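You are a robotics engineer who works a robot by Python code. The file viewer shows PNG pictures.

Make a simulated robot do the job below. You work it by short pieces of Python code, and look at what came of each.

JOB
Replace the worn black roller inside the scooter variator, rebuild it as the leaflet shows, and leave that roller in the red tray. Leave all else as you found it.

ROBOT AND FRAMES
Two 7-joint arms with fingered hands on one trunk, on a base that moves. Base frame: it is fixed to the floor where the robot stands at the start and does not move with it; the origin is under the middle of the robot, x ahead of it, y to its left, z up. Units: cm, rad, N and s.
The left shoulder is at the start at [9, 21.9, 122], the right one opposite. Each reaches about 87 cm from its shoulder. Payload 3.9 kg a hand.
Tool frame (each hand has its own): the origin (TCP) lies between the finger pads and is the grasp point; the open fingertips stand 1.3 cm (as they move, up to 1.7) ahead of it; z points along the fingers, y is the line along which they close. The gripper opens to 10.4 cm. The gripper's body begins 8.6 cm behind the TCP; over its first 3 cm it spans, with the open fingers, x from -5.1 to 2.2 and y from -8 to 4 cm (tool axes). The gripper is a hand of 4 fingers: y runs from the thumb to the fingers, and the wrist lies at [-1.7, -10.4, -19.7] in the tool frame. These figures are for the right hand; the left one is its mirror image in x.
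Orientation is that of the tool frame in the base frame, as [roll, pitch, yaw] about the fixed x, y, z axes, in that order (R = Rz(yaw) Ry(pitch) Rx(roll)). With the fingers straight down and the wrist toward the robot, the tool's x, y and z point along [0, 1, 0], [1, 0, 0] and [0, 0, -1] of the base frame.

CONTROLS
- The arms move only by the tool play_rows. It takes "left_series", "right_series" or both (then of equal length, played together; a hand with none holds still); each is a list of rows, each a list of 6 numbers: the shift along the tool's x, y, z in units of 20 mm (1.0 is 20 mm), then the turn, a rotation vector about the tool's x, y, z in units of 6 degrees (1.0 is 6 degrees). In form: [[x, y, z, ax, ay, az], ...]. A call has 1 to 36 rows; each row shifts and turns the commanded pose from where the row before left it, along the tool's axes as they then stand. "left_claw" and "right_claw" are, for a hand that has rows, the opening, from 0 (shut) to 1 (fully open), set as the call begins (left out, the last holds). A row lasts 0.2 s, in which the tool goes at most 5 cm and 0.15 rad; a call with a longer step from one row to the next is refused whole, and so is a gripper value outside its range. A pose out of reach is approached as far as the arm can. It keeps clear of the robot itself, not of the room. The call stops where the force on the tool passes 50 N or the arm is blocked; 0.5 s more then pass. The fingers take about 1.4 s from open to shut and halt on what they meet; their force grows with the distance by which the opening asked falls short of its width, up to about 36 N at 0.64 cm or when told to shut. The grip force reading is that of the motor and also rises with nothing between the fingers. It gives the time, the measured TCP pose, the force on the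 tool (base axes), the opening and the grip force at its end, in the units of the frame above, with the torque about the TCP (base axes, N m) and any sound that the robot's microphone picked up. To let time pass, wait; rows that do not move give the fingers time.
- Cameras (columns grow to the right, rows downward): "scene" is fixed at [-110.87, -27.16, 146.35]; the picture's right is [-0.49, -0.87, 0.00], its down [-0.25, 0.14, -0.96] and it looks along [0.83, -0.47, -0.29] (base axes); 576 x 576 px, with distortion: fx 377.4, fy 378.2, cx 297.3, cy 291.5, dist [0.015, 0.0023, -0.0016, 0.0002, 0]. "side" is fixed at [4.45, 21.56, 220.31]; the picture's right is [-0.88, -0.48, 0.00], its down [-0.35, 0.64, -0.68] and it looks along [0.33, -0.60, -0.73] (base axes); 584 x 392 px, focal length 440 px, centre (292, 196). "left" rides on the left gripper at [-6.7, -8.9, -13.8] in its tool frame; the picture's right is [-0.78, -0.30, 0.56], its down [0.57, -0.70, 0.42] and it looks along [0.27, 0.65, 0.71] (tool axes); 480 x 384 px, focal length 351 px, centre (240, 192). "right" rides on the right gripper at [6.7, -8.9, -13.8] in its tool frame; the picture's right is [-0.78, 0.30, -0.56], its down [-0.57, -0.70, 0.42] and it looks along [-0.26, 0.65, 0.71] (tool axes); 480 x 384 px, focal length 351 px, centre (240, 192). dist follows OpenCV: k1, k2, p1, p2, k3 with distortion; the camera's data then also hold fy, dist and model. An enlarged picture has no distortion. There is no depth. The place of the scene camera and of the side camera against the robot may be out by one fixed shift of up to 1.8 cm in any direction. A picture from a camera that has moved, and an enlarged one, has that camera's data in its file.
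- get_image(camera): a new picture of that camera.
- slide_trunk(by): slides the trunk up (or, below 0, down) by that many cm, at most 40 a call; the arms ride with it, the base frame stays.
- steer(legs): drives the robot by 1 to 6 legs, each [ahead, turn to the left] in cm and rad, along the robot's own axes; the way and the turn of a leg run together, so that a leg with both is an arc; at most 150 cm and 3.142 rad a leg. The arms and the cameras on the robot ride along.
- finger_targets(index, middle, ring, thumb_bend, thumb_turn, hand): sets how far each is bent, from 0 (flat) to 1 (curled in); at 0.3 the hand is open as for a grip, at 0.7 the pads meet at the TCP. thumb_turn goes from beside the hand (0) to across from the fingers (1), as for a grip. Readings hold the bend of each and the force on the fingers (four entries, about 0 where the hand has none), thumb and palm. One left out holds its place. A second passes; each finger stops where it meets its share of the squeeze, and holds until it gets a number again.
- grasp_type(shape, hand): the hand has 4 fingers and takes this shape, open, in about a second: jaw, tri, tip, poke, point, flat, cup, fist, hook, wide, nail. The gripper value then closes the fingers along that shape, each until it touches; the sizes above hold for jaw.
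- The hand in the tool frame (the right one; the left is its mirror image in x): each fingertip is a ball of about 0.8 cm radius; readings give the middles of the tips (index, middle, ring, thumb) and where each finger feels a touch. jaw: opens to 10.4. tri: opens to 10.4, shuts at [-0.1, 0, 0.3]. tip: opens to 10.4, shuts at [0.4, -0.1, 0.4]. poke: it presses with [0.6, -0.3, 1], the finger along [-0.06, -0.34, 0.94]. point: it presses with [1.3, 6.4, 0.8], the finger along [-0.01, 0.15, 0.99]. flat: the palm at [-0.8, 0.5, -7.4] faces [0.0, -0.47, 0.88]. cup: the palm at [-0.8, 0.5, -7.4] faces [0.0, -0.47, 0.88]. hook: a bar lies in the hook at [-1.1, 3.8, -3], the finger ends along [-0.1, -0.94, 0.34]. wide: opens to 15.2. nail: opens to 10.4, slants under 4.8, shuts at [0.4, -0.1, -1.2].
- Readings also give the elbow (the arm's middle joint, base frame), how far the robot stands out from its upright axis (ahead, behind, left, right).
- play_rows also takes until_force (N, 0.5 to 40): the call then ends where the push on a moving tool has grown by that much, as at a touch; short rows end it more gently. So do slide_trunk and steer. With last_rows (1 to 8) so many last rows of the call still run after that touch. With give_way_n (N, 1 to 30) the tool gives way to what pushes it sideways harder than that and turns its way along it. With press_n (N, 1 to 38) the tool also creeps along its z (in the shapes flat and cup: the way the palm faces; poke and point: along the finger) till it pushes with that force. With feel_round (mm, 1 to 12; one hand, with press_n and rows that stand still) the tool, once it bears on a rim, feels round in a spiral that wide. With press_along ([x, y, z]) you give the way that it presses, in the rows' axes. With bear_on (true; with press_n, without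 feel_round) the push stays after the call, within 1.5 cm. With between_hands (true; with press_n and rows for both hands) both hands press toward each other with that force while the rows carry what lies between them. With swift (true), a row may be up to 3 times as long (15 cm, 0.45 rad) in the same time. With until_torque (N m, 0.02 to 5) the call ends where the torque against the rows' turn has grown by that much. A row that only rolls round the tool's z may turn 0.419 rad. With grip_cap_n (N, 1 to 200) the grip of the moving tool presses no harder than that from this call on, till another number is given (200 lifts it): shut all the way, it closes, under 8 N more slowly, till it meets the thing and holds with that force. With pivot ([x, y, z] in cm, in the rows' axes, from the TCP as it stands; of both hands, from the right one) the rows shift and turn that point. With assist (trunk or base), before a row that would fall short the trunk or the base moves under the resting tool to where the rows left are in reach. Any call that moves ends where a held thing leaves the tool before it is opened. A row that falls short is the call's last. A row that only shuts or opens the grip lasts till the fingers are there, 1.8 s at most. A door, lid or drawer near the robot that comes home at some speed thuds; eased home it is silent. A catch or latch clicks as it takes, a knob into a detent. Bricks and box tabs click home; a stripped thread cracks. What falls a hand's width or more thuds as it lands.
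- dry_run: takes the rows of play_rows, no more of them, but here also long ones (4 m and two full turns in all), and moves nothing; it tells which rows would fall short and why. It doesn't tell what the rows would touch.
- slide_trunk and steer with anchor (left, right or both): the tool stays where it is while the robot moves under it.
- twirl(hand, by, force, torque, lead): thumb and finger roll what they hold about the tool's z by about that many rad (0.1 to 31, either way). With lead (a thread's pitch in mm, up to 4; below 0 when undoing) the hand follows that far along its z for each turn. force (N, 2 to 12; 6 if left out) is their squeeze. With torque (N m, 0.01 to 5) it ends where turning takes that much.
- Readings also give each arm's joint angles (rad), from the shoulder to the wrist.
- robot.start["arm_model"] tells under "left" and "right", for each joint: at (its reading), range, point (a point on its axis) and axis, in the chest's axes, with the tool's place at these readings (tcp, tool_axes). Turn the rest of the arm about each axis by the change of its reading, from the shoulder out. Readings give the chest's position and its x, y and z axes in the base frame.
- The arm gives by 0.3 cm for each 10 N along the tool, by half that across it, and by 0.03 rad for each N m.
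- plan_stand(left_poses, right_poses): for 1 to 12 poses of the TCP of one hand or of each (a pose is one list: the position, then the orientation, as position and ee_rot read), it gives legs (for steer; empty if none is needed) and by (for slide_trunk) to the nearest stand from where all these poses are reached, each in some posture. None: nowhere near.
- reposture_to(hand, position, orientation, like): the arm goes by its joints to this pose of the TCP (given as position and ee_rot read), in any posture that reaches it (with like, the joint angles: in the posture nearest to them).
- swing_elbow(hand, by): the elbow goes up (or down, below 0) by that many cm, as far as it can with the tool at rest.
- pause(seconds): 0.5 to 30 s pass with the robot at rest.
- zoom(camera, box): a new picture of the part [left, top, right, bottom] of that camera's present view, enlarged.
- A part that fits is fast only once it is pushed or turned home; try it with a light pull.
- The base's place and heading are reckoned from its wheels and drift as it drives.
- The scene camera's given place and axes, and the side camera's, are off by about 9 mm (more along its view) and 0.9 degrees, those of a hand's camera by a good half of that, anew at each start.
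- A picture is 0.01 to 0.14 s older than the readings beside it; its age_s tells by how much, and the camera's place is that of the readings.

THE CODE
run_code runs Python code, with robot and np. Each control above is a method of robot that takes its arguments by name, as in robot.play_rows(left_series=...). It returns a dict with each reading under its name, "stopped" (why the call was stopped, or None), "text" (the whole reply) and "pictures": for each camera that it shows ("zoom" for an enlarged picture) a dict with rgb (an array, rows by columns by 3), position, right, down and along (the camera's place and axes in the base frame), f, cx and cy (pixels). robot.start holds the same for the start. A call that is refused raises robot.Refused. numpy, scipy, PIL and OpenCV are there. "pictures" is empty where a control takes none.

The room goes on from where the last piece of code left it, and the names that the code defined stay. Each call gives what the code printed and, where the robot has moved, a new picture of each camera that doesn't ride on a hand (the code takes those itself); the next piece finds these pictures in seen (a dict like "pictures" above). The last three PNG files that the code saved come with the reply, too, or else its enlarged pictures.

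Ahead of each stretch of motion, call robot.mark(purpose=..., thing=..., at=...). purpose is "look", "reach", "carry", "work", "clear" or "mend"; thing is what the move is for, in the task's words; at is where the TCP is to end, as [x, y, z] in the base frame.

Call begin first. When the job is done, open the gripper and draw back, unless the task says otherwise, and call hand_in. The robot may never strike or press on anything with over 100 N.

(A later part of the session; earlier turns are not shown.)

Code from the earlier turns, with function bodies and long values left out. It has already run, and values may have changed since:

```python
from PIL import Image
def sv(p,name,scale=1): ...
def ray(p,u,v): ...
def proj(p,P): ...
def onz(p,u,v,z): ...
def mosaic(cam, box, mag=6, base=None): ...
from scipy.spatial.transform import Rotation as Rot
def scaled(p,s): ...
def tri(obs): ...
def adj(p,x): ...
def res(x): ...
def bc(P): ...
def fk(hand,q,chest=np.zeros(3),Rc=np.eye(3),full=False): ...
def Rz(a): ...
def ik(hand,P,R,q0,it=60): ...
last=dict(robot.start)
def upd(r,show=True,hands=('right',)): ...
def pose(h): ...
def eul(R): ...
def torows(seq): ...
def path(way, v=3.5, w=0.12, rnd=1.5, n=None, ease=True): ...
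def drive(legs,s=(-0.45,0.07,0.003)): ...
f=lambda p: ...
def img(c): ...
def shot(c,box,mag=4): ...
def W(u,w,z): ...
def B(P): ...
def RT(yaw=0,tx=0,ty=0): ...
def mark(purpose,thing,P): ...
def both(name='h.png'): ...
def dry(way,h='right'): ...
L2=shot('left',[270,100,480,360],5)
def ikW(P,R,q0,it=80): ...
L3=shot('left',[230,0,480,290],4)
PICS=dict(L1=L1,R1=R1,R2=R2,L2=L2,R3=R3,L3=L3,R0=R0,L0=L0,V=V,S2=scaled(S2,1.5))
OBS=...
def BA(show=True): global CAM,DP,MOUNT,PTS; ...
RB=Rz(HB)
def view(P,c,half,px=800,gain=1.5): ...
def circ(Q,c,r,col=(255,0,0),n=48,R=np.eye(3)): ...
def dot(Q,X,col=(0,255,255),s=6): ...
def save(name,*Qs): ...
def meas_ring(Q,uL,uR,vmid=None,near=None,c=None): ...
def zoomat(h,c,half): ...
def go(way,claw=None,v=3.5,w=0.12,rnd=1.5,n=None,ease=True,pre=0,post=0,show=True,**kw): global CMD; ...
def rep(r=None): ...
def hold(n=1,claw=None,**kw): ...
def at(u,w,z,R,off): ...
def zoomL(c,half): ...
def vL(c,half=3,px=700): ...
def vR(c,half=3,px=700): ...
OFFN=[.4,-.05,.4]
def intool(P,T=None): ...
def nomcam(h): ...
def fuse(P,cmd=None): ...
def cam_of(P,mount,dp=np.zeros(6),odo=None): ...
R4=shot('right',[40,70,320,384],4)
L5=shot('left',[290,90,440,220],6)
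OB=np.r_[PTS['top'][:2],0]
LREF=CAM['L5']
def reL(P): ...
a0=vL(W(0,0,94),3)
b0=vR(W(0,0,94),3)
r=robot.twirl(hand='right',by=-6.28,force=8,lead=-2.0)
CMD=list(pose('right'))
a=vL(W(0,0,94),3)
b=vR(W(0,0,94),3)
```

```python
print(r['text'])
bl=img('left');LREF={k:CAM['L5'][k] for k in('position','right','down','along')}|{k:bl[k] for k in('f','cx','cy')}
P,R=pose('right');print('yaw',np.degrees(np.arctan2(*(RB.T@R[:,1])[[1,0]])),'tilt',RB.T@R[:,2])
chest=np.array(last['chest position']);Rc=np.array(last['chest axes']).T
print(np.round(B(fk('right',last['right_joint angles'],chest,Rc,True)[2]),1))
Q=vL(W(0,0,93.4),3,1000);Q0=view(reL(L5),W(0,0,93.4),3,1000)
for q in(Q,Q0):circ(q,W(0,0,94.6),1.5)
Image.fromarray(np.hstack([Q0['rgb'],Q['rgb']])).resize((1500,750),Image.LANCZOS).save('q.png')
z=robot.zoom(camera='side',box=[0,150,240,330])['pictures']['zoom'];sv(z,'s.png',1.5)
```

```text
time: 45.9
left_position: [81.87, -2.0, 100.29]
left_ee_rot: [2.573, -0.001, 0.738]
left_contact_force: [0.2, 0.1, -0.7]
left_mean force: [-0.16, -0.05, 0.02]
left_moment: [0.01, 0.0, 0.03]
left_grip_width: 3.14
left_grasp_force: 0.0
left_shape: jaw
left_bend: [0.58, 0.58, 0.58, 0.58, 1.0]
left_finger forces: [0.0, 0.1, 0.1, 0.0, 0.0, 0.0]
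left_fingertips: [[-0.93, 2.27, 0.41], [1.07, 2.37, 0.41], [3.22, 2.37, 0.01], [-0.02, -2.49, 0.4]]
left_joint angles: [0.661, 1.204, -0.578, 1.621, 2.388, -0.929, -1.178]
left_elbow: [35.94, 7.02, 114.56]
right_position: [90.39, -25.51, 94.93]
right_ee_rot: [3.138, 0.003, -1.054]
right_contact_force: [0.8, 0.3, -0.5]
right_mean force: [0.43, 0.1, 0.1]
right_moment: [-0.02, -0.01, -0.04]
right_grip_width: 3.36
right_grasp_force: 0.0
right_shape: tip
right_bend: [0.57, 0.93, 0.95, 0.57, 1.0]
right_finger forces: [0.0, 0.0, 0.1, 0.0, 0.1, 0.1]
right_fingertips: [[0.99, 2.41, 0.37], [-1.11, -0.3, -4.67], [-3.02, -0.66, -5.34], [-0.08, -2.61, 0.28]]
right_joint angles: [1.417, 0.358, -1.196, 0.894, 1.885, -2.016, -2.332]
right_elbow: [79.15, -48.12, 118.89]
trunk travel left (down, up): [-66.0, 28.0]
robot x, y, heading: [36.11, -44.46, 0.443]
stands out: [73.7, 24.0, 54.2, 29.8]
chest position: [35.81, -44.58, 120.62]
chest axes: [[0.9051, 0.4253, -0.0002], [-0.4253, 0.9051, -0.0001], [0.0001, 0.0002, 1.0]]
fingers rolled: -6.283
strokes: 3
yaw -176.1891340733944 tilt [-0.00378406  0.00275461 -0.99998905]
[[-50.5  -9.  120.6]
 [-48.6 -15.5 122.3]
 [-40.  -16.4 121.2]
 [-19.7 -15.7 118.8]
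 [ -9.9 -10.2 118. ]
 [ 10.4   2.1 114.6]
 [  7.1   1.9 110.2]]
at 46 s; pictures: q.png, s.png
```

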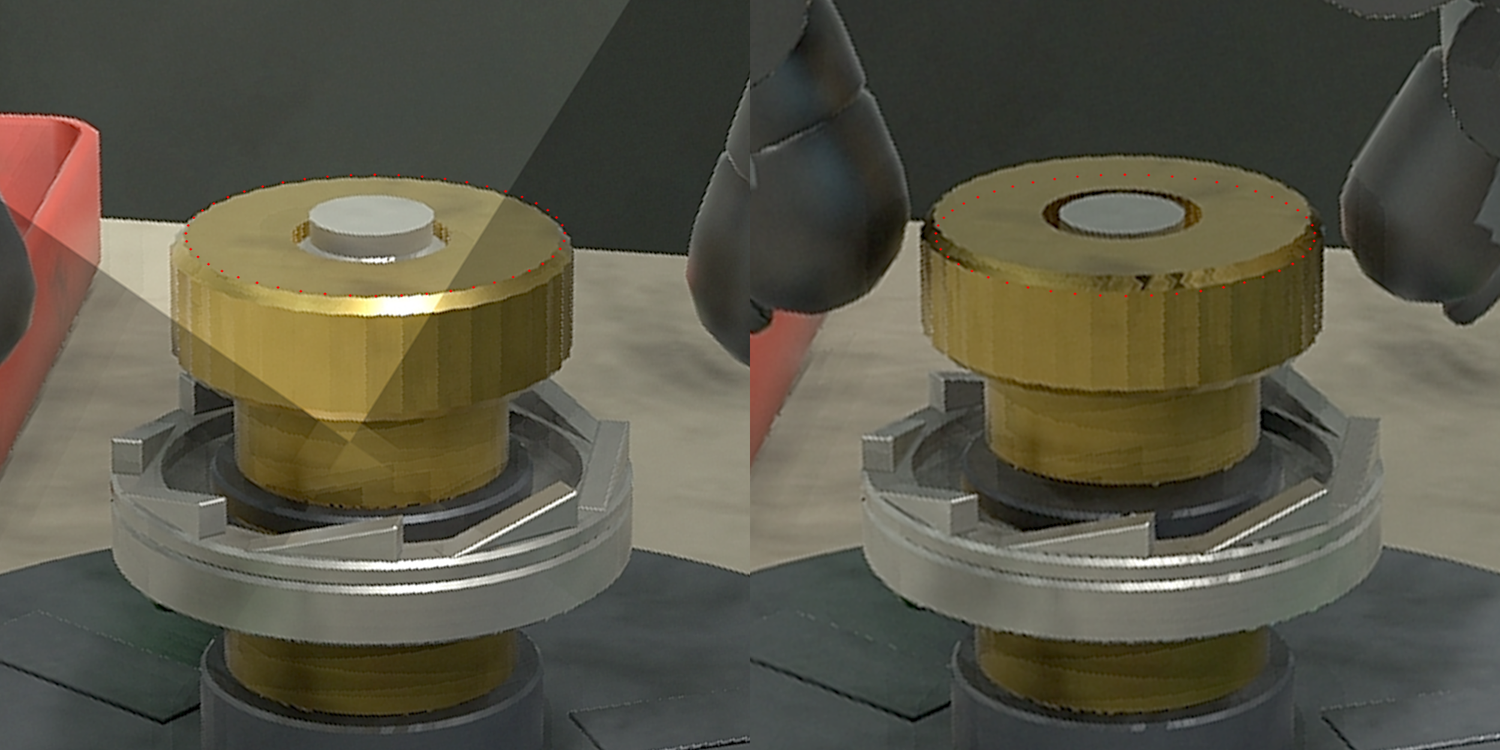

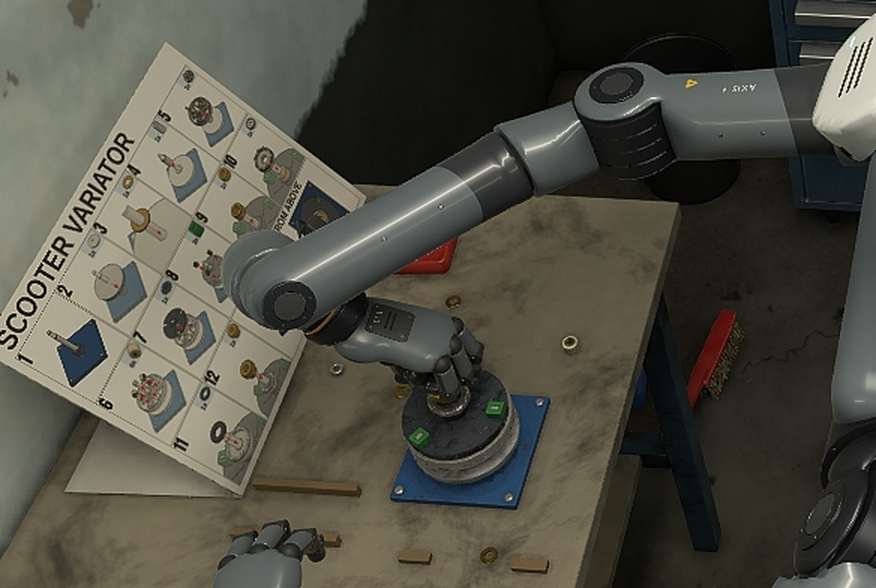

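```python
def estT():
    b=img('right');b['hand']='right';b['tool']=pose('right');fuse(b);return list(b['est'])
def yaw_of(R): return float(np.degrees(np.arctan2(*(RB.T@R[:,1])[[1,0]])))
def rollrows(deg,mx):
    n=int(np.ceil(abs(deg)/mx+1.5));w=np.ones(n)
    if n>=4: w[[0,-1]]=.4;w[[1,-2]]=.85
    return [[0,0,0,0,0,float(-deg*x/w.sum()/6)] for x in w]
def play(rows,claw=None,show=True,**kw):
    global CMD
    if claw is not None: kw['right_claw']=float(claw)
    r=robot.play_rows(right_series=rows,**kw);upd(r,False)
    if r['stopped'] or 'press_n' in kw or 'give_way_n' in kw: CMD=estT()
    else:
        P,R=CMD
        for x in rows:
            P=P+R@np.array(x[:3])*2;R=R@Rot.from_rotvec(np.radians(np.array(x[3:])*6)).as_matrix()
        CMD=[P,R]
    if show:rep(r)
    return r
CMD=estT();print(B(CMD[0]),yaw_of(CMD[1]))
mark('work','brass nut of the variator',W(0,0,96.3))
r=upd(robot.grasp_type(shape='tri',hand='right'),False);print(r['right_fingertips'])
y0=yaw_of(CMD[1])%360
first=torows([tuple(CMD),(W(0,0,94.78),RT(y0-6))])
r=play(first+rollrows(-40-(y0-6),18),claw=0.45);print(last['right_fingertips'],yaw_of(pose('right')[1]),last['right_joint angles'])
a=vL(W(0,0,94),4);b=vR(W(0,0,94),4)
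for q in(a,b):
    circ(q,W(0,0,94.79),1.5);P,R=estT()
    for i in(0,1,3):dot(q,P+R@last['right_fingertips'][i])
save('q.png',a,b)
```

```text
[ 0.08769958 -0.25044008 94.91678888] -176.17881890188744
[[1.15, 5.83, 0.34], [-1.09, 5.32, 0.39], [-3.02, -0.66, -5.34], [0.07, -5.93, 0.13]]
t 50.4 stop: None | TCP [-0.14  0.   94.78] cmd [ 0.    0.   94.78] dR [ 0.005  0.003 -0.007] | pinch [ 0.12  0.42 94.43] F [ 0.3 -0.   0.2] M [0.06, 0.04, -0.01] w 4.6 g 0.1 [0.1, 0.0, 0.0, 0.0, 0.0, 0.0] tips [[1.01, 3.09, 0.48], [-0.04, -3.23, 0.22]]
   ["right joints allow a turn about the tool's z of: [1.047, -4.712]"]
[[1.01, 3.09, 0.48], [-1.08, 3.06, 0.34], [-3.02, -0.66, -5.34], [-0.04, -3.23, 0.22]] -40.398113283635254 [1.258, 0.728, -1.379, 1.901, 0.817, -1.758, 2.11]
at 50 s; pictures: scene, side, q.png
```

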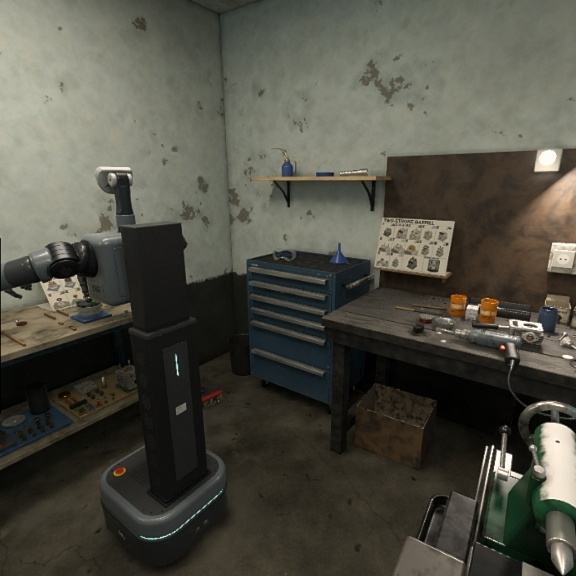

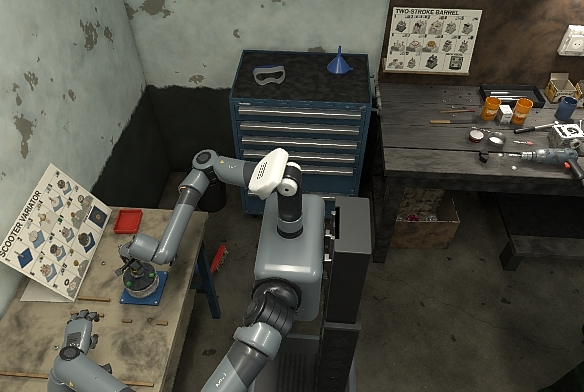

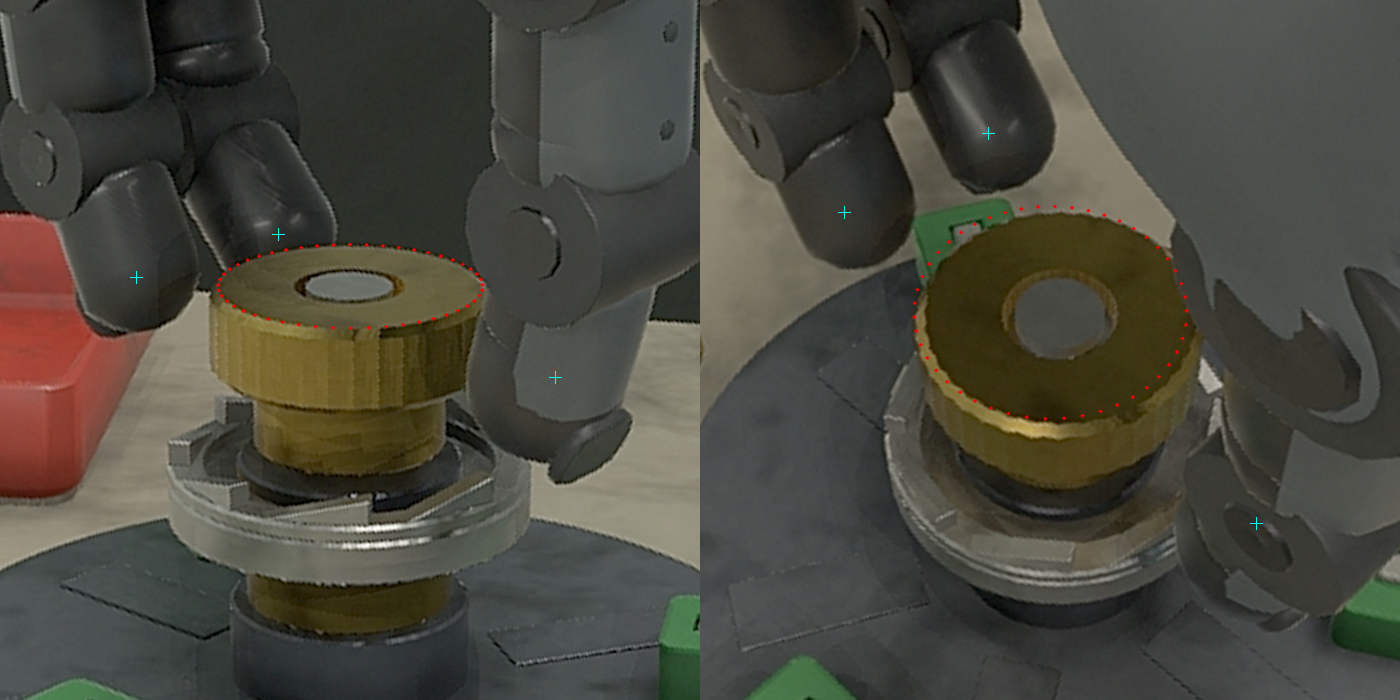

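```python
r=play([[0.]*6],claw=0,grip_cap_n=12);print(last['right_fingertips'])
r=play(rollrows(200,13),until_torque=0.5);print(last['right_fingertips'],yaw_of(pose('right')[1]),last['right_joint angles'])
a=vL(W(0,0,94),3);b=vR(W(0,0,94),3)
for q in(a,b):
    circ(q,W(0,0,94.9),1.5)
save('q.png',a,b)
```

```text
t 51.8 stop: None | TCP [-0.14  0.03 94.75] cmd [ 0.    0.   94.78] dR [-0.001  0.007 -0.003] | pinch [ 0.1   0.43 94.39] F [-0.5 -0.1 -0.7] M [0.02, -0.01, -0.01] w 2.42 g 8.6 [5.5, 3.1, 0.1, 0.1, 7.9, 0.1] tips [[0.95, 2.07, 0.37], [-0.01, -2.21, 0.34]]
   ["right joints allow a turn about the tool's z of: [1.047, -4.712]"]
[[0.95, 2.07, 0.37], [-1.01, 1.94, 0.4], [-2.92, -0.79, -5.62], [-0.01, -2.21, 0.34]]
t 55.9 stop: None | TCP [ 0.04  0.19 94.9 ] cmd [ 0.    0.   94.78] dR [0.009 0.005 0.001] | pinch [ 0.07 -0.2  94.51] F [ 3.9 -1.   4.1] M [-0.03, -0.05, -0.03] w 2.24 g 11.7 [6.3, 4.4, 0.0, 0.0, 13.0, 0.1] tips [[0.72, 1.87, 0.43], [-0.01, -2.21, 0.34]]
   ["right joints allow a turn about the tool's z of: [4.538, -1.222]"]
[[0.72, 1.87, 0.43], [-1.1, 1.66, 0.28], [-3.0, -0.37, -6.46], [-0.01, -2.21, 0.34]] 160.03554511796986 [1.401, 0.478, -1.218, 0.979, 2.065, -1.813, -1.984]
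at 56 s; pictures: scene, side, q.png
```

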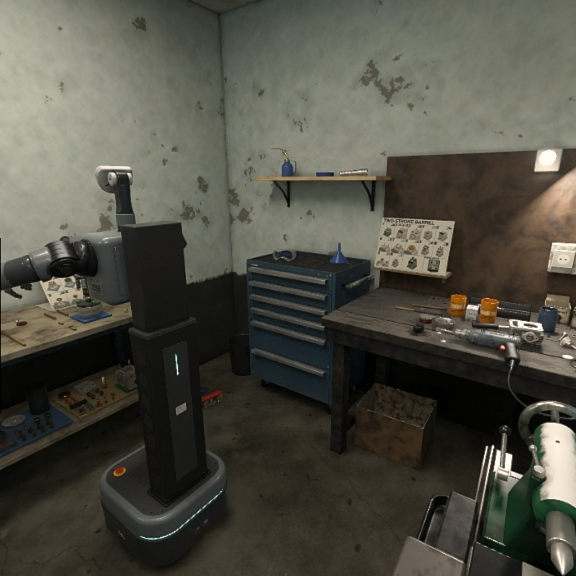

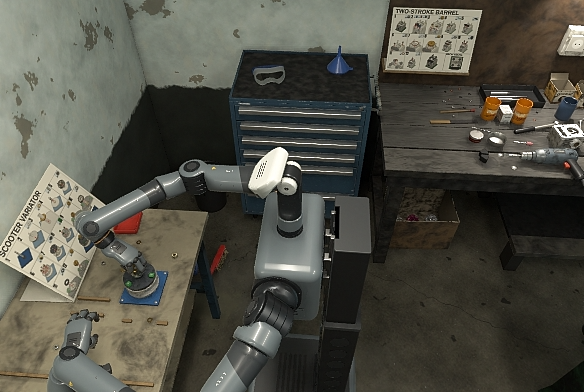

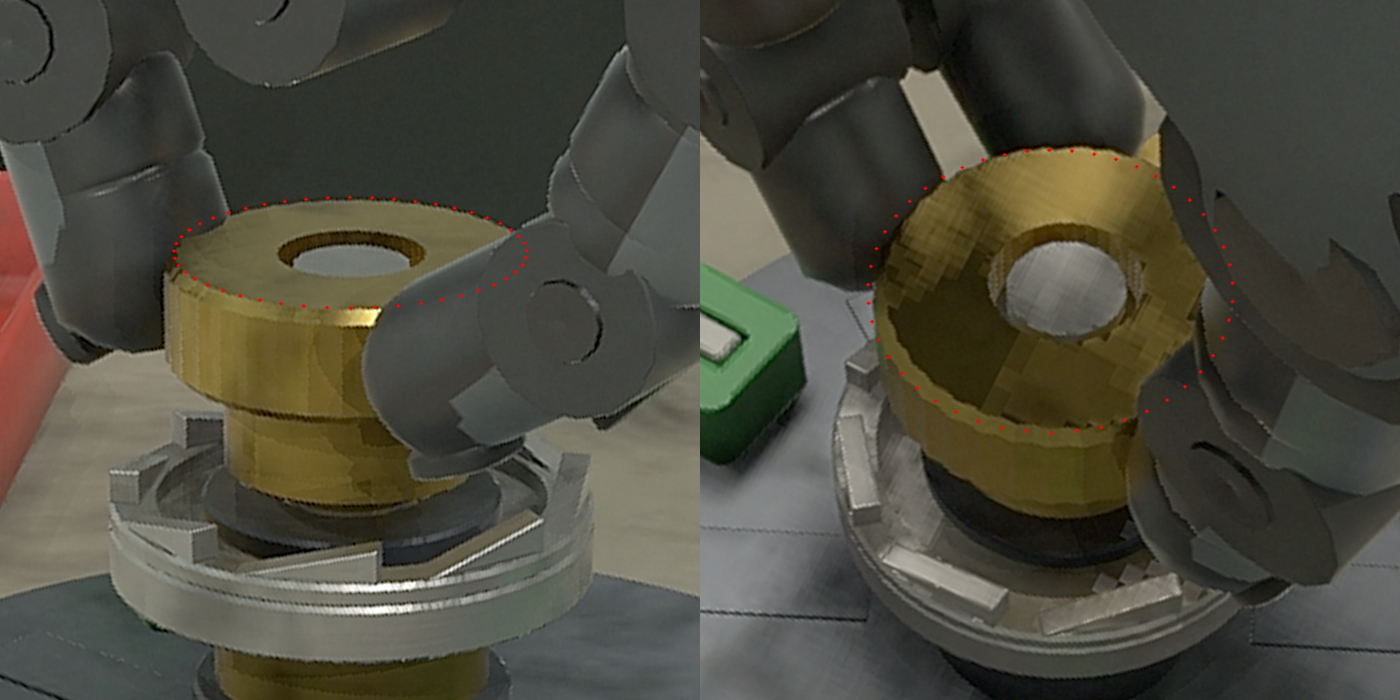

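```python
turned=560
def nut_stroke(sgn=1,y0=-40,y1=160):
    global turned
    rows=[[0.]*6,[0,0,-sgn*0.111/2,0,0,sgn*1.0]]+rollrows(-sgn*194,20)
    play(rows,claw=0.42,show=False)
    q=vL(W(0,0,94.6),2.6,400)
    r=play([[0.]*6]+rollrows(sgn*200,13),claw=0,grip_cap_n=10,until_torque=0.5,show=False)
    turned+=sgn*200
    print(turned,r['stopped'],np.round(B(pose('right')[0]),2),np.round(np.array(last['right_contact_force'])@RB,1),last['right_moment'],last['right_grip_width'],last['right_finger forces'],r['time'])
    return q,r
qs=[]
for i in range(7):
    z=94.6+turned/1800
    q,r=nut_stroke();circ(q,W(0,0,z),1.5,n=24);qs.append(q)
    if r['stopped']:break
q=vL(W(0,0,94.6),2.6,400);circ(q,W(0,0,94.6+turned/1800),1.5,n=24);qs.append(q)
def grid(name,qs,nc=4):
    ims=[q['rgb'] for q in qs]
    while len(ims)%nc:ims.append(ims[0]*0)
    Image.fromarray(np.vstack([np.hstack(ims[i:i+nc]) for i in range(0,len(ims),nc)])).save(name)
grid('q.png',qs)
```

```text
760 None [-0.23  0.06 95.02] [ 3.  -0.   2.5] [0.0, -0.01, -0.05] 2.25 [5.6, 4.0, 0.0, 0.0, 11.5, 0.1] 65.6
960 None [ 0.11  0.16 95.05] [ 3.9 -2.3  1.3] [0.04, -0.05, -0.04] 2.39 [3.2, 4.6, 0.0, 0.0, 11.2, 0.1] 75.0
1160 None [-0.05  0.04 95.24] [ 1.2 -0.8  0.3] [-0.01, -0.01, -0.07] 2.51 [3.8, 4.9, 0.0, 0.0, 10.3, 0.0] 84.1
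1360 None [ 0.07  0.04 95.29] [ 4.3 -0.2  0.8] [0.02, -0.05, -0.03] 2.5 [3.7, 4.4, 0.1, 0.0, 10.6, 0.0] 93.2
1560 None [-0.02  0.2  95.42] [ 2.3 -0.   1.1] [-0.02, -0.06, 0.01] 2.45 [3.8, 4.5, 0.1, 0.0, 10.9, 0.0] 102.0
1760 None [ 0.01  0.04 95.44] [ 2.1 -0.9  2. ] [0.0, -0.04, 0.01] 2.27 [4.9, 4.1, 0.0, 0.1, 10.7, 0.0] 111.2
1960 None [-0.17  0.2  95.5 ] [3.1 1.6 1.4] [0.01, -0.03, 0.01] 2.14 [6.1, 4.1, 0.0, 0.0, 10.8, 0.1] 120.2
at 120 s; pictures: scene, side, q.png
```

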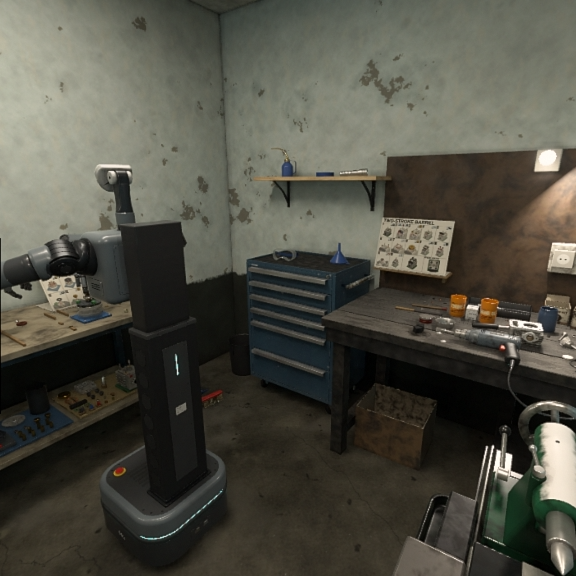

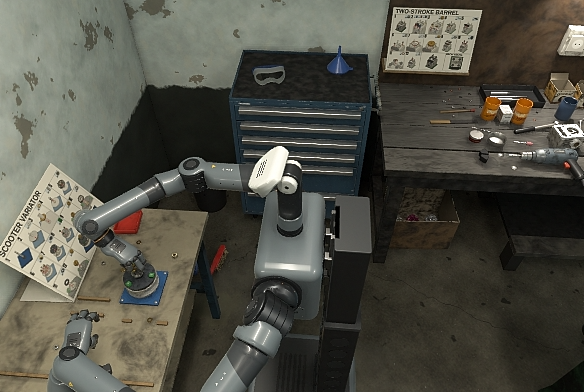

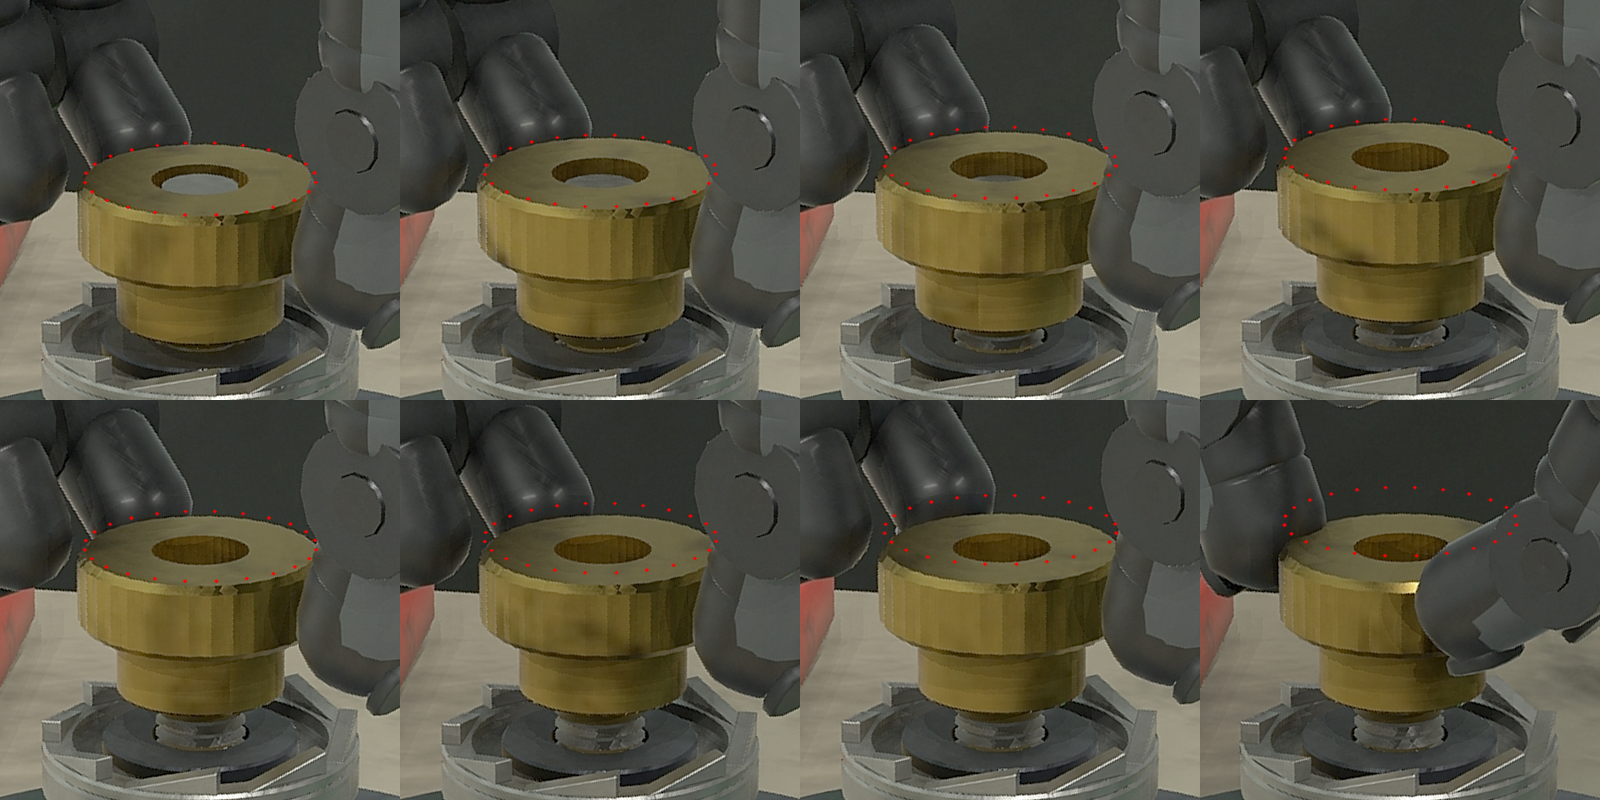

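```python
OFF3=np.array([-.05,0,.38])
mark('reach','brass nut of the variator',W(0,0,95.25))
dz=B(CMD[0])[2]-95.2
play([[0.]*6,[0,0,dz/2,0,0,1.0]]+rollrows(-144,18),claw=0.42)
play([[0.]*6],claw=0,grip_cap_n=10);print(last['right_fingertips'])
a0=vL(W(0,0,95),3,500)
mark('carry','brass nut of the variator',W(0,-27,83.8))
P0,Rn=CMD
go([(P0+[0,0,2.3],Rn)],v=0.8,until_force=6)
a=vL(W(0,0,96),3,500);b=vR(W(0,0,97),3,500);save('q.png',a0,a,b)
```

```text
t 124.0 stop: None | TCP [-0.05  0.01 95.29] cmd [ 0.   0.  95.2] dR [ 0.007 -0.004 -0.013] | pinch [-0.2   0.47 94.93] F [0.2 0.  0.3] M [0.0, -0.01, 0.02] w 4.34 g 0.0 [0.0, 0.0, 0.1, 0.0, 0.1, 0.0] tips [[0.93, 2.99, 0.37], [0.01, -3.15, 0.36]]
   ["right joints allow a turn about the tool's z of: [1.92, -3.84]"]
t 125.2 stop: None | TCP [-0.03 -0.01 95.24] cmd [ 0.   0.  95.2] dR [ 0.007 -0.004 -0.008] | pinch [-0.17  0.38 94.95] F [-0.4 -0.8  0. ] M [-0.01, -0.03, 0.01] w 2.7 g 7.5 [3.9, 2.7, 0.0, 0.0, 6.5, 0.0] tips [[0.85, 2.01, 0.39], [-0.03, -2.16, 0.2]]
   ["right joints allow a turn about the tool's z of: [1.92, -3.84]"]
[[0.85, 2.01, 0.39], [-1.04, 2.03, 0.43], [-2.97, -0.69, -5.67], [-0.03, -2.16, 0.2]]
t 126.7 stop: None | TCP [-0.07 -0.03 97.62] cmd [ 0.   0.  97.5] dR [ 0.007 -0.004 -0.008] | pinch [-0.19  0.38 97.3 ] F [0.3 0.3 0.1] M [-0.04, 0.05, -0.05] w 2.56 g 10.6 [5.2, 4.0, 0.0, 0.1, 9.0, 0.0] tips [[0.85, 2.01, 0.39], [0.0, -2.1, 0.25]]
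   ["right joints allow a turn about the tool's z of: [1.92, -3.84]"]
at 127 s; pictures: scene, side, q.png
```

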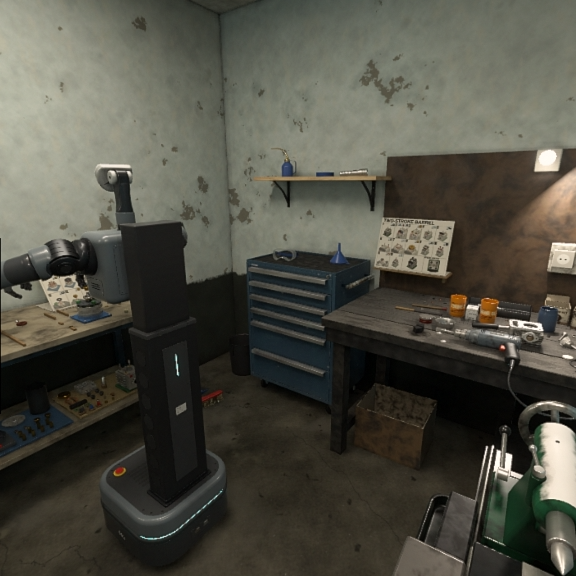

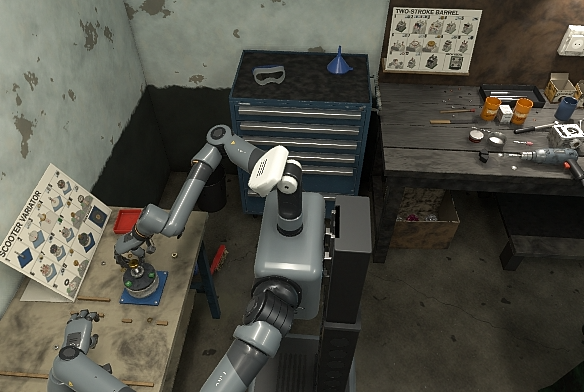

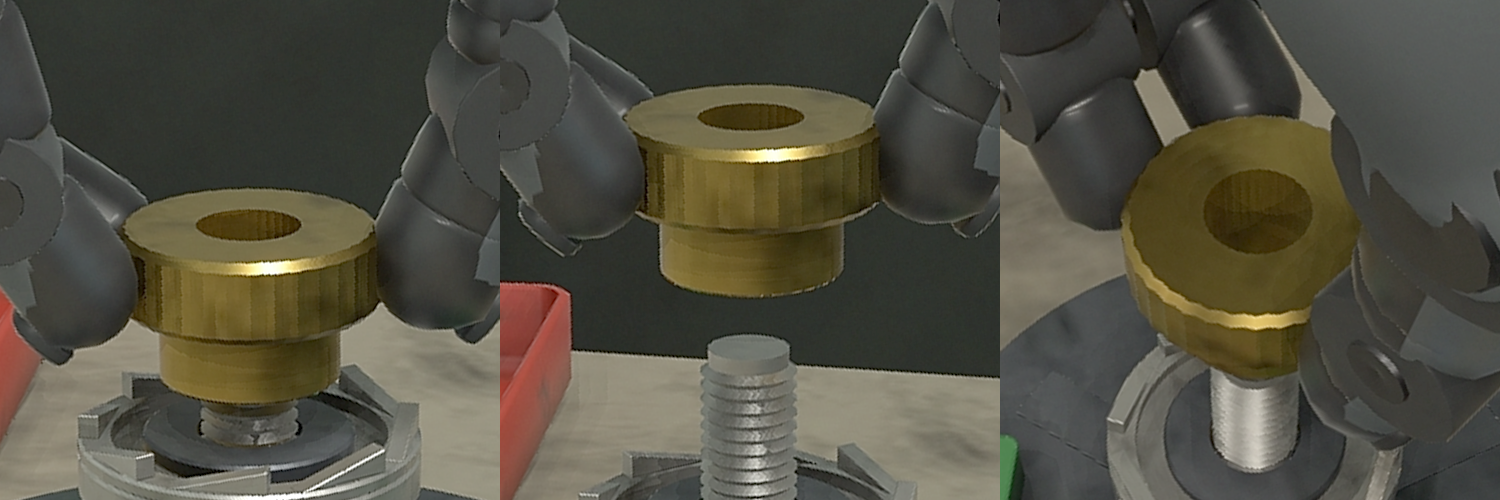

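```python
CMD[1]=estT()[1]
RN=RT(10);NUT=(0,-27)
go([(W(0,-3,98),RN),(W(0,-12,96),RN),(W(NUT[0],NUT[1],88),RN),(W(NUT[0],NUT[1],84.3),RN)],v=4,rnd=3)
r=go([(W(NUT[0],NUT[1],83.3),RN)],n=8,ease=False,until_force=2.5)
b=vR(W(*NUT,83),4,600);circ(b,W(*NUT,83.8),1.5);save('q.png',b)
```

```text
t 129.3 stop: None | TCP [ -0.29 -27.17  84.39] cmd [ -0.  -27.   84.3] dR [ 0.     0.006 -0.001] | pinch [ -0.41 -26.76  84.07] F [ 0.5 -0.  -2.1] M [0.0, -0.02, -0.01] w 2.57 g 10.1 [5.1, 4.0, 0.0, 0.1, 8.5, 0.0] tips [[0.85, 2.01, 0.39], [0.0, -2.1, 0.25]]
   ["right joints allow a turn about the tool's z of: [2.443, -0.175]"]
t 131.5 stop: stopped in row 8 (right hand): the force on the tool changed by as much as was asked; the commanded pose now lies on the row's line, as far along as the tool got | TCP [ -0.19 -27.07  83.78] cmd [ -0.19 -27.07  83.78] dR [0. 0. 0.] | pinch [ -0.31 -26.65  83.46] F [ 1.4 -0.6  0.3] M [0.02, -0.02, 0.03] w 2.62 g 10.5 [5.6, 4.3, 0.0, 0.0, 9.1, 0.0] tips [[0.85, 2.01, 0.39], [0.0, -2.1, 0.25]]
   ["right joints allow a turn about the tool's z of: [2.618, -0.175]", "stopped in row 8 (right hand): the force on the tool changed by as much as was asked; the commanded pose now lies on the row's line, as far along as the tool got"]
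at 131 s; pictures: scene, side, q.png
```

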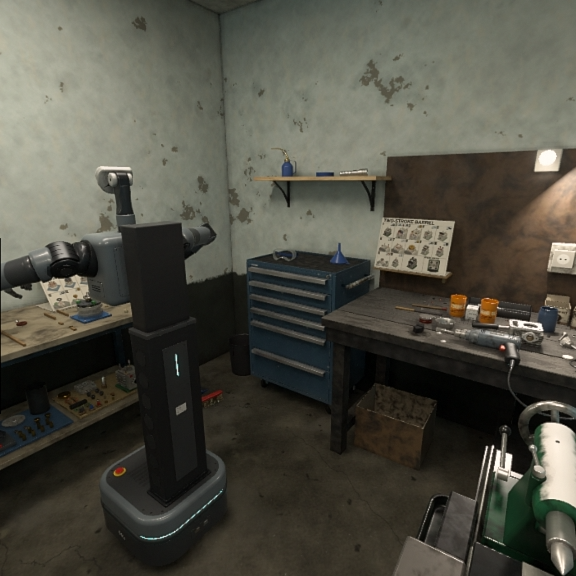

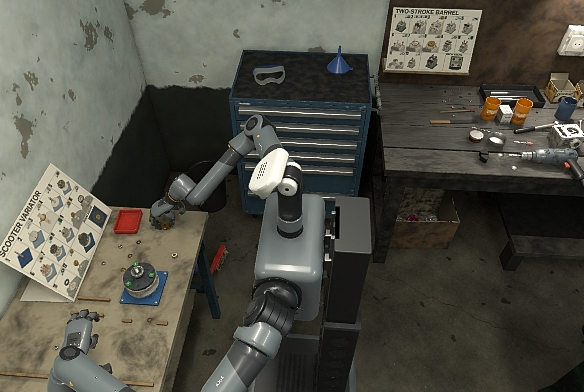

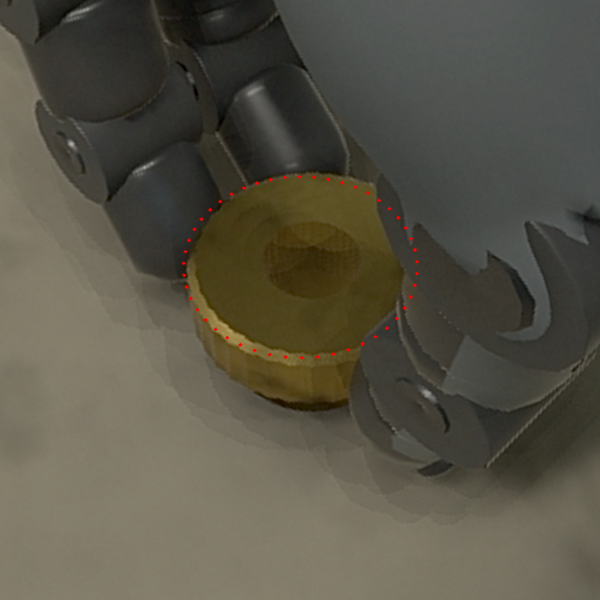

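```python
for k,o in dict(s1FL=dict(R3=(122,622),L2=(623,1113)),s1FR=dict(R3=(152,651),L2=(618,1066)),s1NR=dict(R3=(33,733),L2=(799,1018)),
   l1NR=dict(R4=(473,375),L2=(297,892),R3=(556,674),R2=(292,421)),l1NL=dict(R4=(446,355),R3=(534,655),R2=(267,403),L2=(298,918)),
   l2NR=dict(R4=(247,198),R3=(394,521),R2=(73,281),L2=(277,1096)),l2NL=dict(R4=(218,174),R3=(373,505),R2=(45,265),L2=(276,1127)),
   l2FR=dict(R3=(645,350),R2=(339,66)),l1FR=dict(R3=(777,482),R2=(511,190),R4=(683,122)),leaf=dict(R3=(739,440),R2=(468,155),R4=(630,80),L1=(156,276))).items():
    X,e=tri([(CAM[c],uv) for c,uv in o.items()]);print(k,np.round(B(X),2),e)
def blend(g=.5):
    global CMD
    P,R=estT();CMD=[CMD[0]+g*(P-CMD[0]),Rot.from_rotvec(g*Rot.from_matrix(R@CMD[1].T).as_rotvec()).as_matrix()@CMD[1]]
CMD=estT()
mark('clear','brass nut of the variator',W(*NUT,88))
play([[0.]*6],claw=0.54,show=False)
NUTPIC=vR(W(*NUT,83.8),3,600);NUTPOSE=estT();print(B(NUTPOSE[0]))
mark('reach','ratchet with its washer',W(0,0,92.73))
go([(W(NUT[0],NUT[1],88),RN),(W(0,-12,97),RN),(W(0,0,98.5),RN),(W(0,0,96.3),RN)],v=4,rnd=3);blend(.7)
go([(W(0,0,92.73),RN)],v=1.5);blend()
a=vL(W(0,0,92.6),4,700);b=vR(W(0,0,92.6),4,700)
for q in(a,b):
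    circ(q,W(0,0,92.65),2.05);circ(q,W(0,0,94.71),.5,n=16)
save('q.png',a,b)
```

```text
s1FL [ 3.62 13.47 82.59] [0.0, 0.0]
s1FR [ 3.58 12.49 82.66] [0.02, 0.02]
s1NR [ 0.39 12.47 82.61] [0.03, 0.03]
l1NR [10.36  5.71 83.27] [0.03, 0.04, 0.01, 0.02]
l1NL [10.39  6.46 83.19] [0.04, 0.04, 0.04, 0.01]
l2NR [10.36 11.56 83.26] [0.02, 0.05, 0.07, 0.04]
l2NL [10.36 12.27 83.2 ] [0.05, 0.01, 0.09, 0.04]
l2FR [21.91 11.6  82.95] [0.01, 0.01]
l1FR [21.51  5.64 83.36] [0.08, 0.06, 0.04]
leaf [22.76  7.52 82.25] [0.05, 0.03, 0.01, 0.03]
[ -0.14961732 -26.9858777   83.74116853]
t 135.9 stop: None | TCP [ 0.1   0.08 96.13] cmd [ 0.  -0.  96.3] dR [-0.004 -0.    -0.002] | pinch [-0.05  0.57 95.79] F [ 0.5 -0.4  0. ] M [-0.01, 0.0, 0.0] w 5.6 g 0.1 [0.0, 0.0, 0.0, 0.0, 0.0, 0.1] tips [[1.02, 3.54, 0.4], [-0.01, -3.68, 0.28]]
   ["right joints allow a turn about the tool's z of: [1.92, -3.84]"]
t 137.3 stop: None | TCP [ 0.   -0.01 92.76] cmd [ 0.    0.   92.73] dR [-0.004 -0.    -0.002] | pinch [-0.15  0.47 92.42] F [ 0.4 -0.6 -0.6] M [-0.02, -0.03, 0.02] w 5.6 g 0.1 [0.0, 0.1, 0.1, 0.1, 0.0, 0.0] tips [[1.02, 3.54, 0.4], [-0.01, -3.68, 0.28]]
   ["right joints allow a turn about the tool's z of: [1.92, -3.84]"]
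at 137 s; pictures: scene, side, q.png
```

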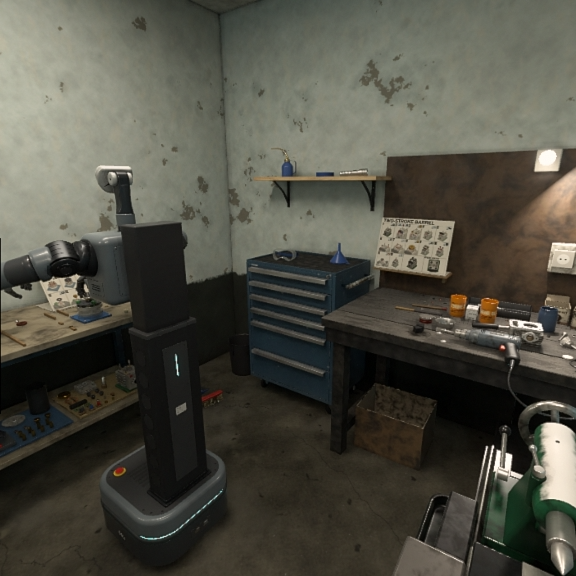

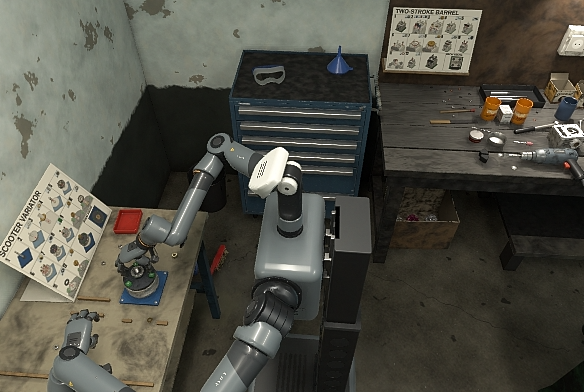

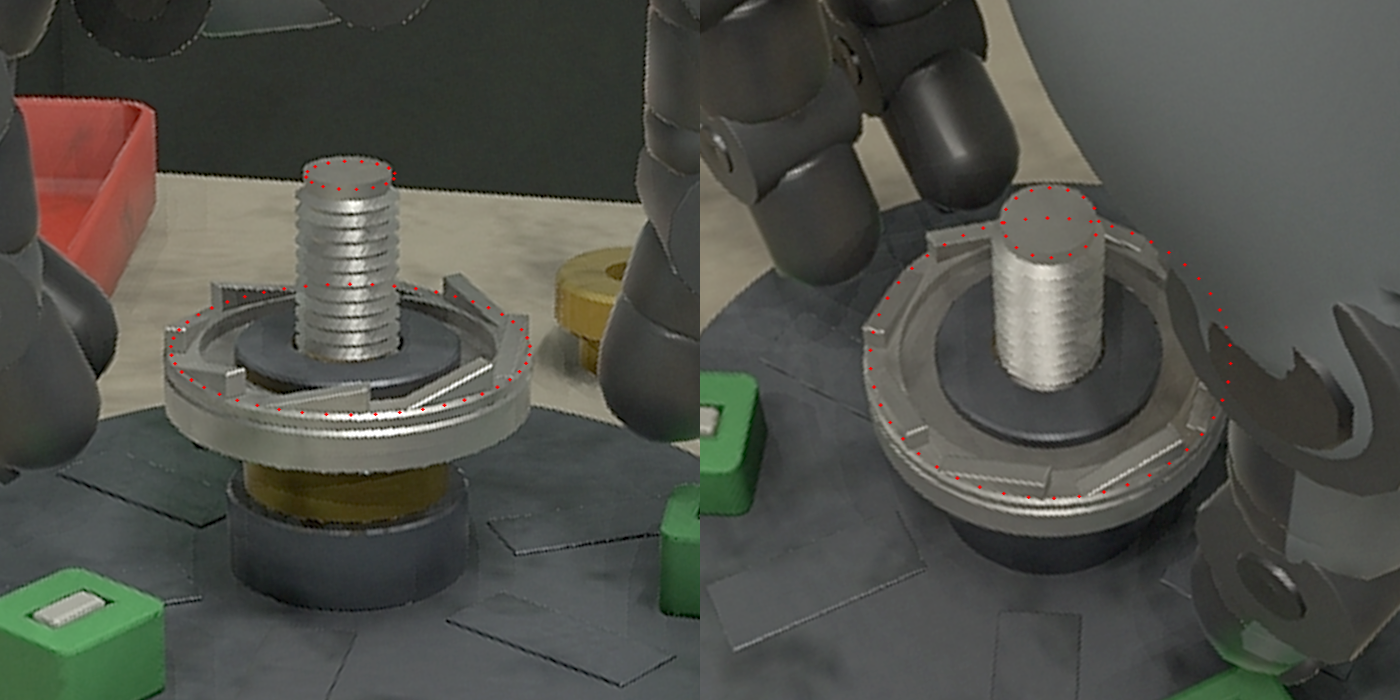

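```python
play([[0.]*6],claw=0,grip_cap_n=8);print(last['right_fingertips'])
a0=vL(W(0,0,93.5),3.5,500)
mark('carry','ratchet with its washer',W(2.0,12.97,83.4))
r=go([(W(0,0,96.0),RN)],v=0.6,until_force=6);blend()
a=vL(W(0,0,95),3.5,500);b=vR(W(0,0,95.7),3,500);save('q.png',a0,a,b)
```

```text
t 138.6 stop: None | TCP [ 0.03 -0.04 92.79] cmd [ 0.    0.01 92.7 ] dR [-0.002  0.    -0.001] | pinch [-0.16  0.36 92.44] F [0.5 0.3 0.1] M [0.0, 0.0, 0.01] w 3.69 g 3.6 [0.6, 0.5, 0.1, 0.0, 1.1, 0.0] tips [[0.83, 2.68, 0.42], [0.01, -2.92, 0.27]]
   ["right joints allow a turn about the tool's z of: [1.92, -3.84]"]
[[0.83, 2.68, 0.42], [-1.11, 2.46, 0.36], [-3.01, -0.71, -5.44], [0.01, -2.92, 0.27]]
t 140.8 stop: None | TCP [-0.05 -0.15 95.96] cmd [ 0.  0. 96.] dR [-0.004 -0.    -0.002] | pinch [-0.24  0.29 95.67] F [ 1.   0.9 -0.4] M [-0.03, -0.02, 0.01] w 3.62 g 7.4 [4.2, 2.6, 0.0, 0.0, 6.7, 0.0] tips [[0.86, 2.49, 0.38], [0.07, -2.7, 0.19]]
   ["right joints allow a turn about the tool's z of: [1.92, -3.84]"]
at 141 s; pictures: scene, side, q.png
```

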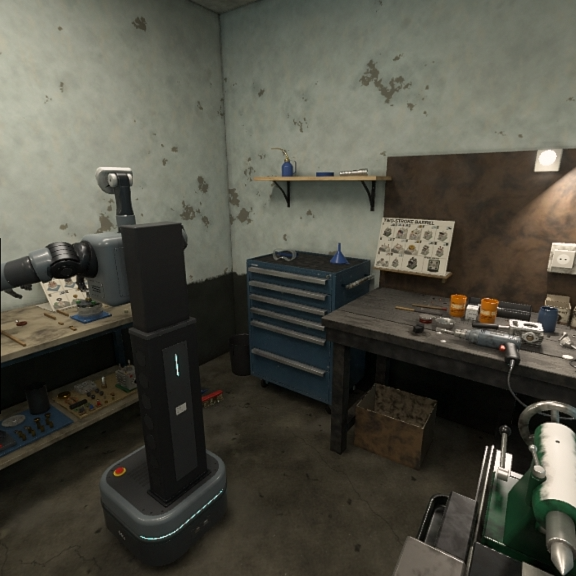

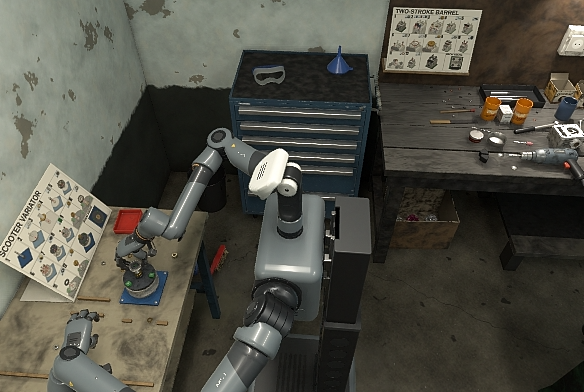

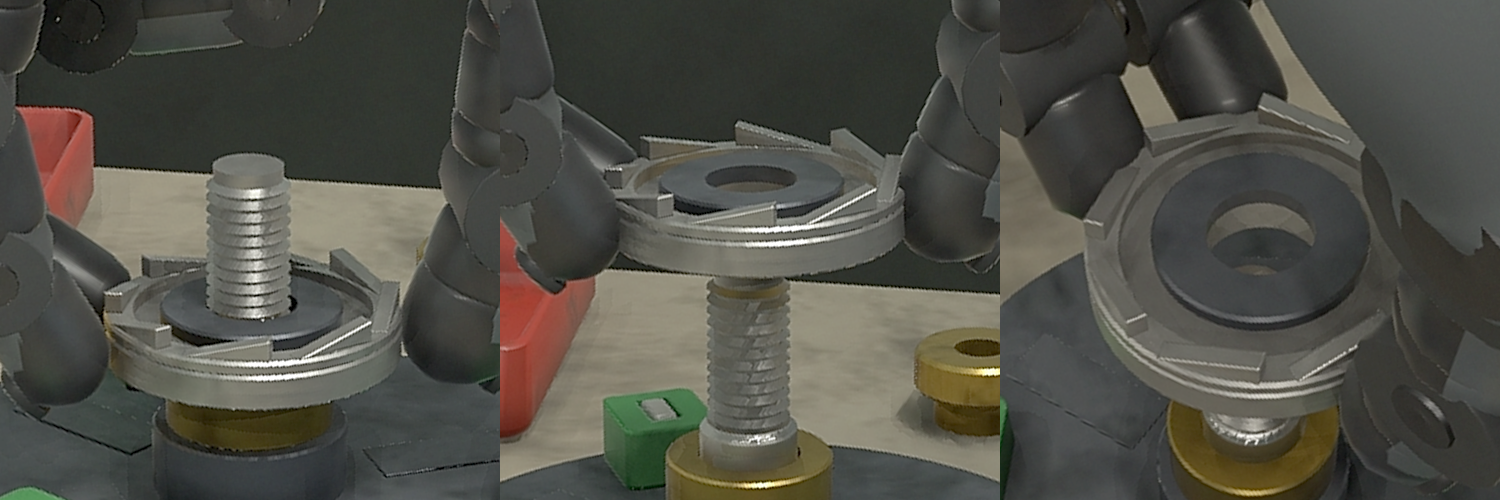

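```python
def reachable(way):
    t=robot.dry_run(right_series=torows([tuple(CMD)]+list(way)))['text'].split('\n')[0]
    if 'every row' not in t: print(t)
    return 'every row' in t
def lower(z,f=2.5,step=0.12,R=None,show=True):
    global CMD
    P0,R0_=CMD;d=P0[2]-z;n=max(1,int(np.ceil(abs(d)/step)))
    row=[float(a) for a in np.r_[R0_.T@[0,0,-d/n]/2,0,0,0]]
    r=robot.play_rows(right_series=[row]*n,until_force=f);upd(r,False)
    CMD=[np.r_[P0[:2],estT()[0][2] if r['stopped'] else z],R0_]
    if show:rep(r)
    return r
def rep(r=None):
    r=r or last;P,R=estT();ft=np.array(last['right_fingertips'])
    print('t',r['time'],'stop:',(r.get('stopped') or '-')[:75],'| TCP',np.round(B(P),2),'cmd',np.round(B(CMD[0]),2),'dR',np.round(Rot.from_matrix(R@CMD[1].T).as_rotvec()@RB,3),'F',np.round(np.array(last['right_contact_force'])@RB,1),'M',last['right_moment'],'w',last['right_grip_width'],'g',last['right_grasp_force'],last['right_finger forces'],'tips',ft[[0,1,3]].tolist())
    extra=[l for l in r['text'].split('\n') if not l.startswith(('left_','right_','time','trunk','robot x','stands','chest','right joints allow','stopped in'))]
    if extra:print('  ',extra)
RAT=(2.08,13.05)
way=[(W(0.3,2,96.3),RN),(W(1.7,10.5,94.5),RN),(W(*RAT,90),RN),(W(*RAT,84.1),RN)]
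if reachable(way):
    go(way,v=1.8,rnd=3);blend()
    a=vL(W(2,12.97,83.3),3.5,700);b=vR(W(2,12.97,83.3),3.5,700)
    for q in(a,b):
        circ(q,W(2,12.97,84.0),2.05)
        for X in[(3.6,13.47),(3.6,12.47),(.4,12.47),(.4,13.47)]:dot(q,W(*X,82.6))
    save('q.png',a,b)
```

```text
t 144.2 stop: - | TCP [ 2.08 13.15 84.2 ] cmd [ 2.08 13.05 84.1 ] dR [ 0.005  0.001 -0.002] F [-0.6 -0.1 -0.1] M [0.01, 0.03, -0.01] w 3.62 g 8.0 [4.1, 2.5, 0.0, 0.0, 6.6, 0.0] tips [[0.86, 2.49, 0.38], [-1.07, 2.4, 0.46], [0.07, -2.7, 0.19]]
at 144 s; pictures: scene, side, q.png
```

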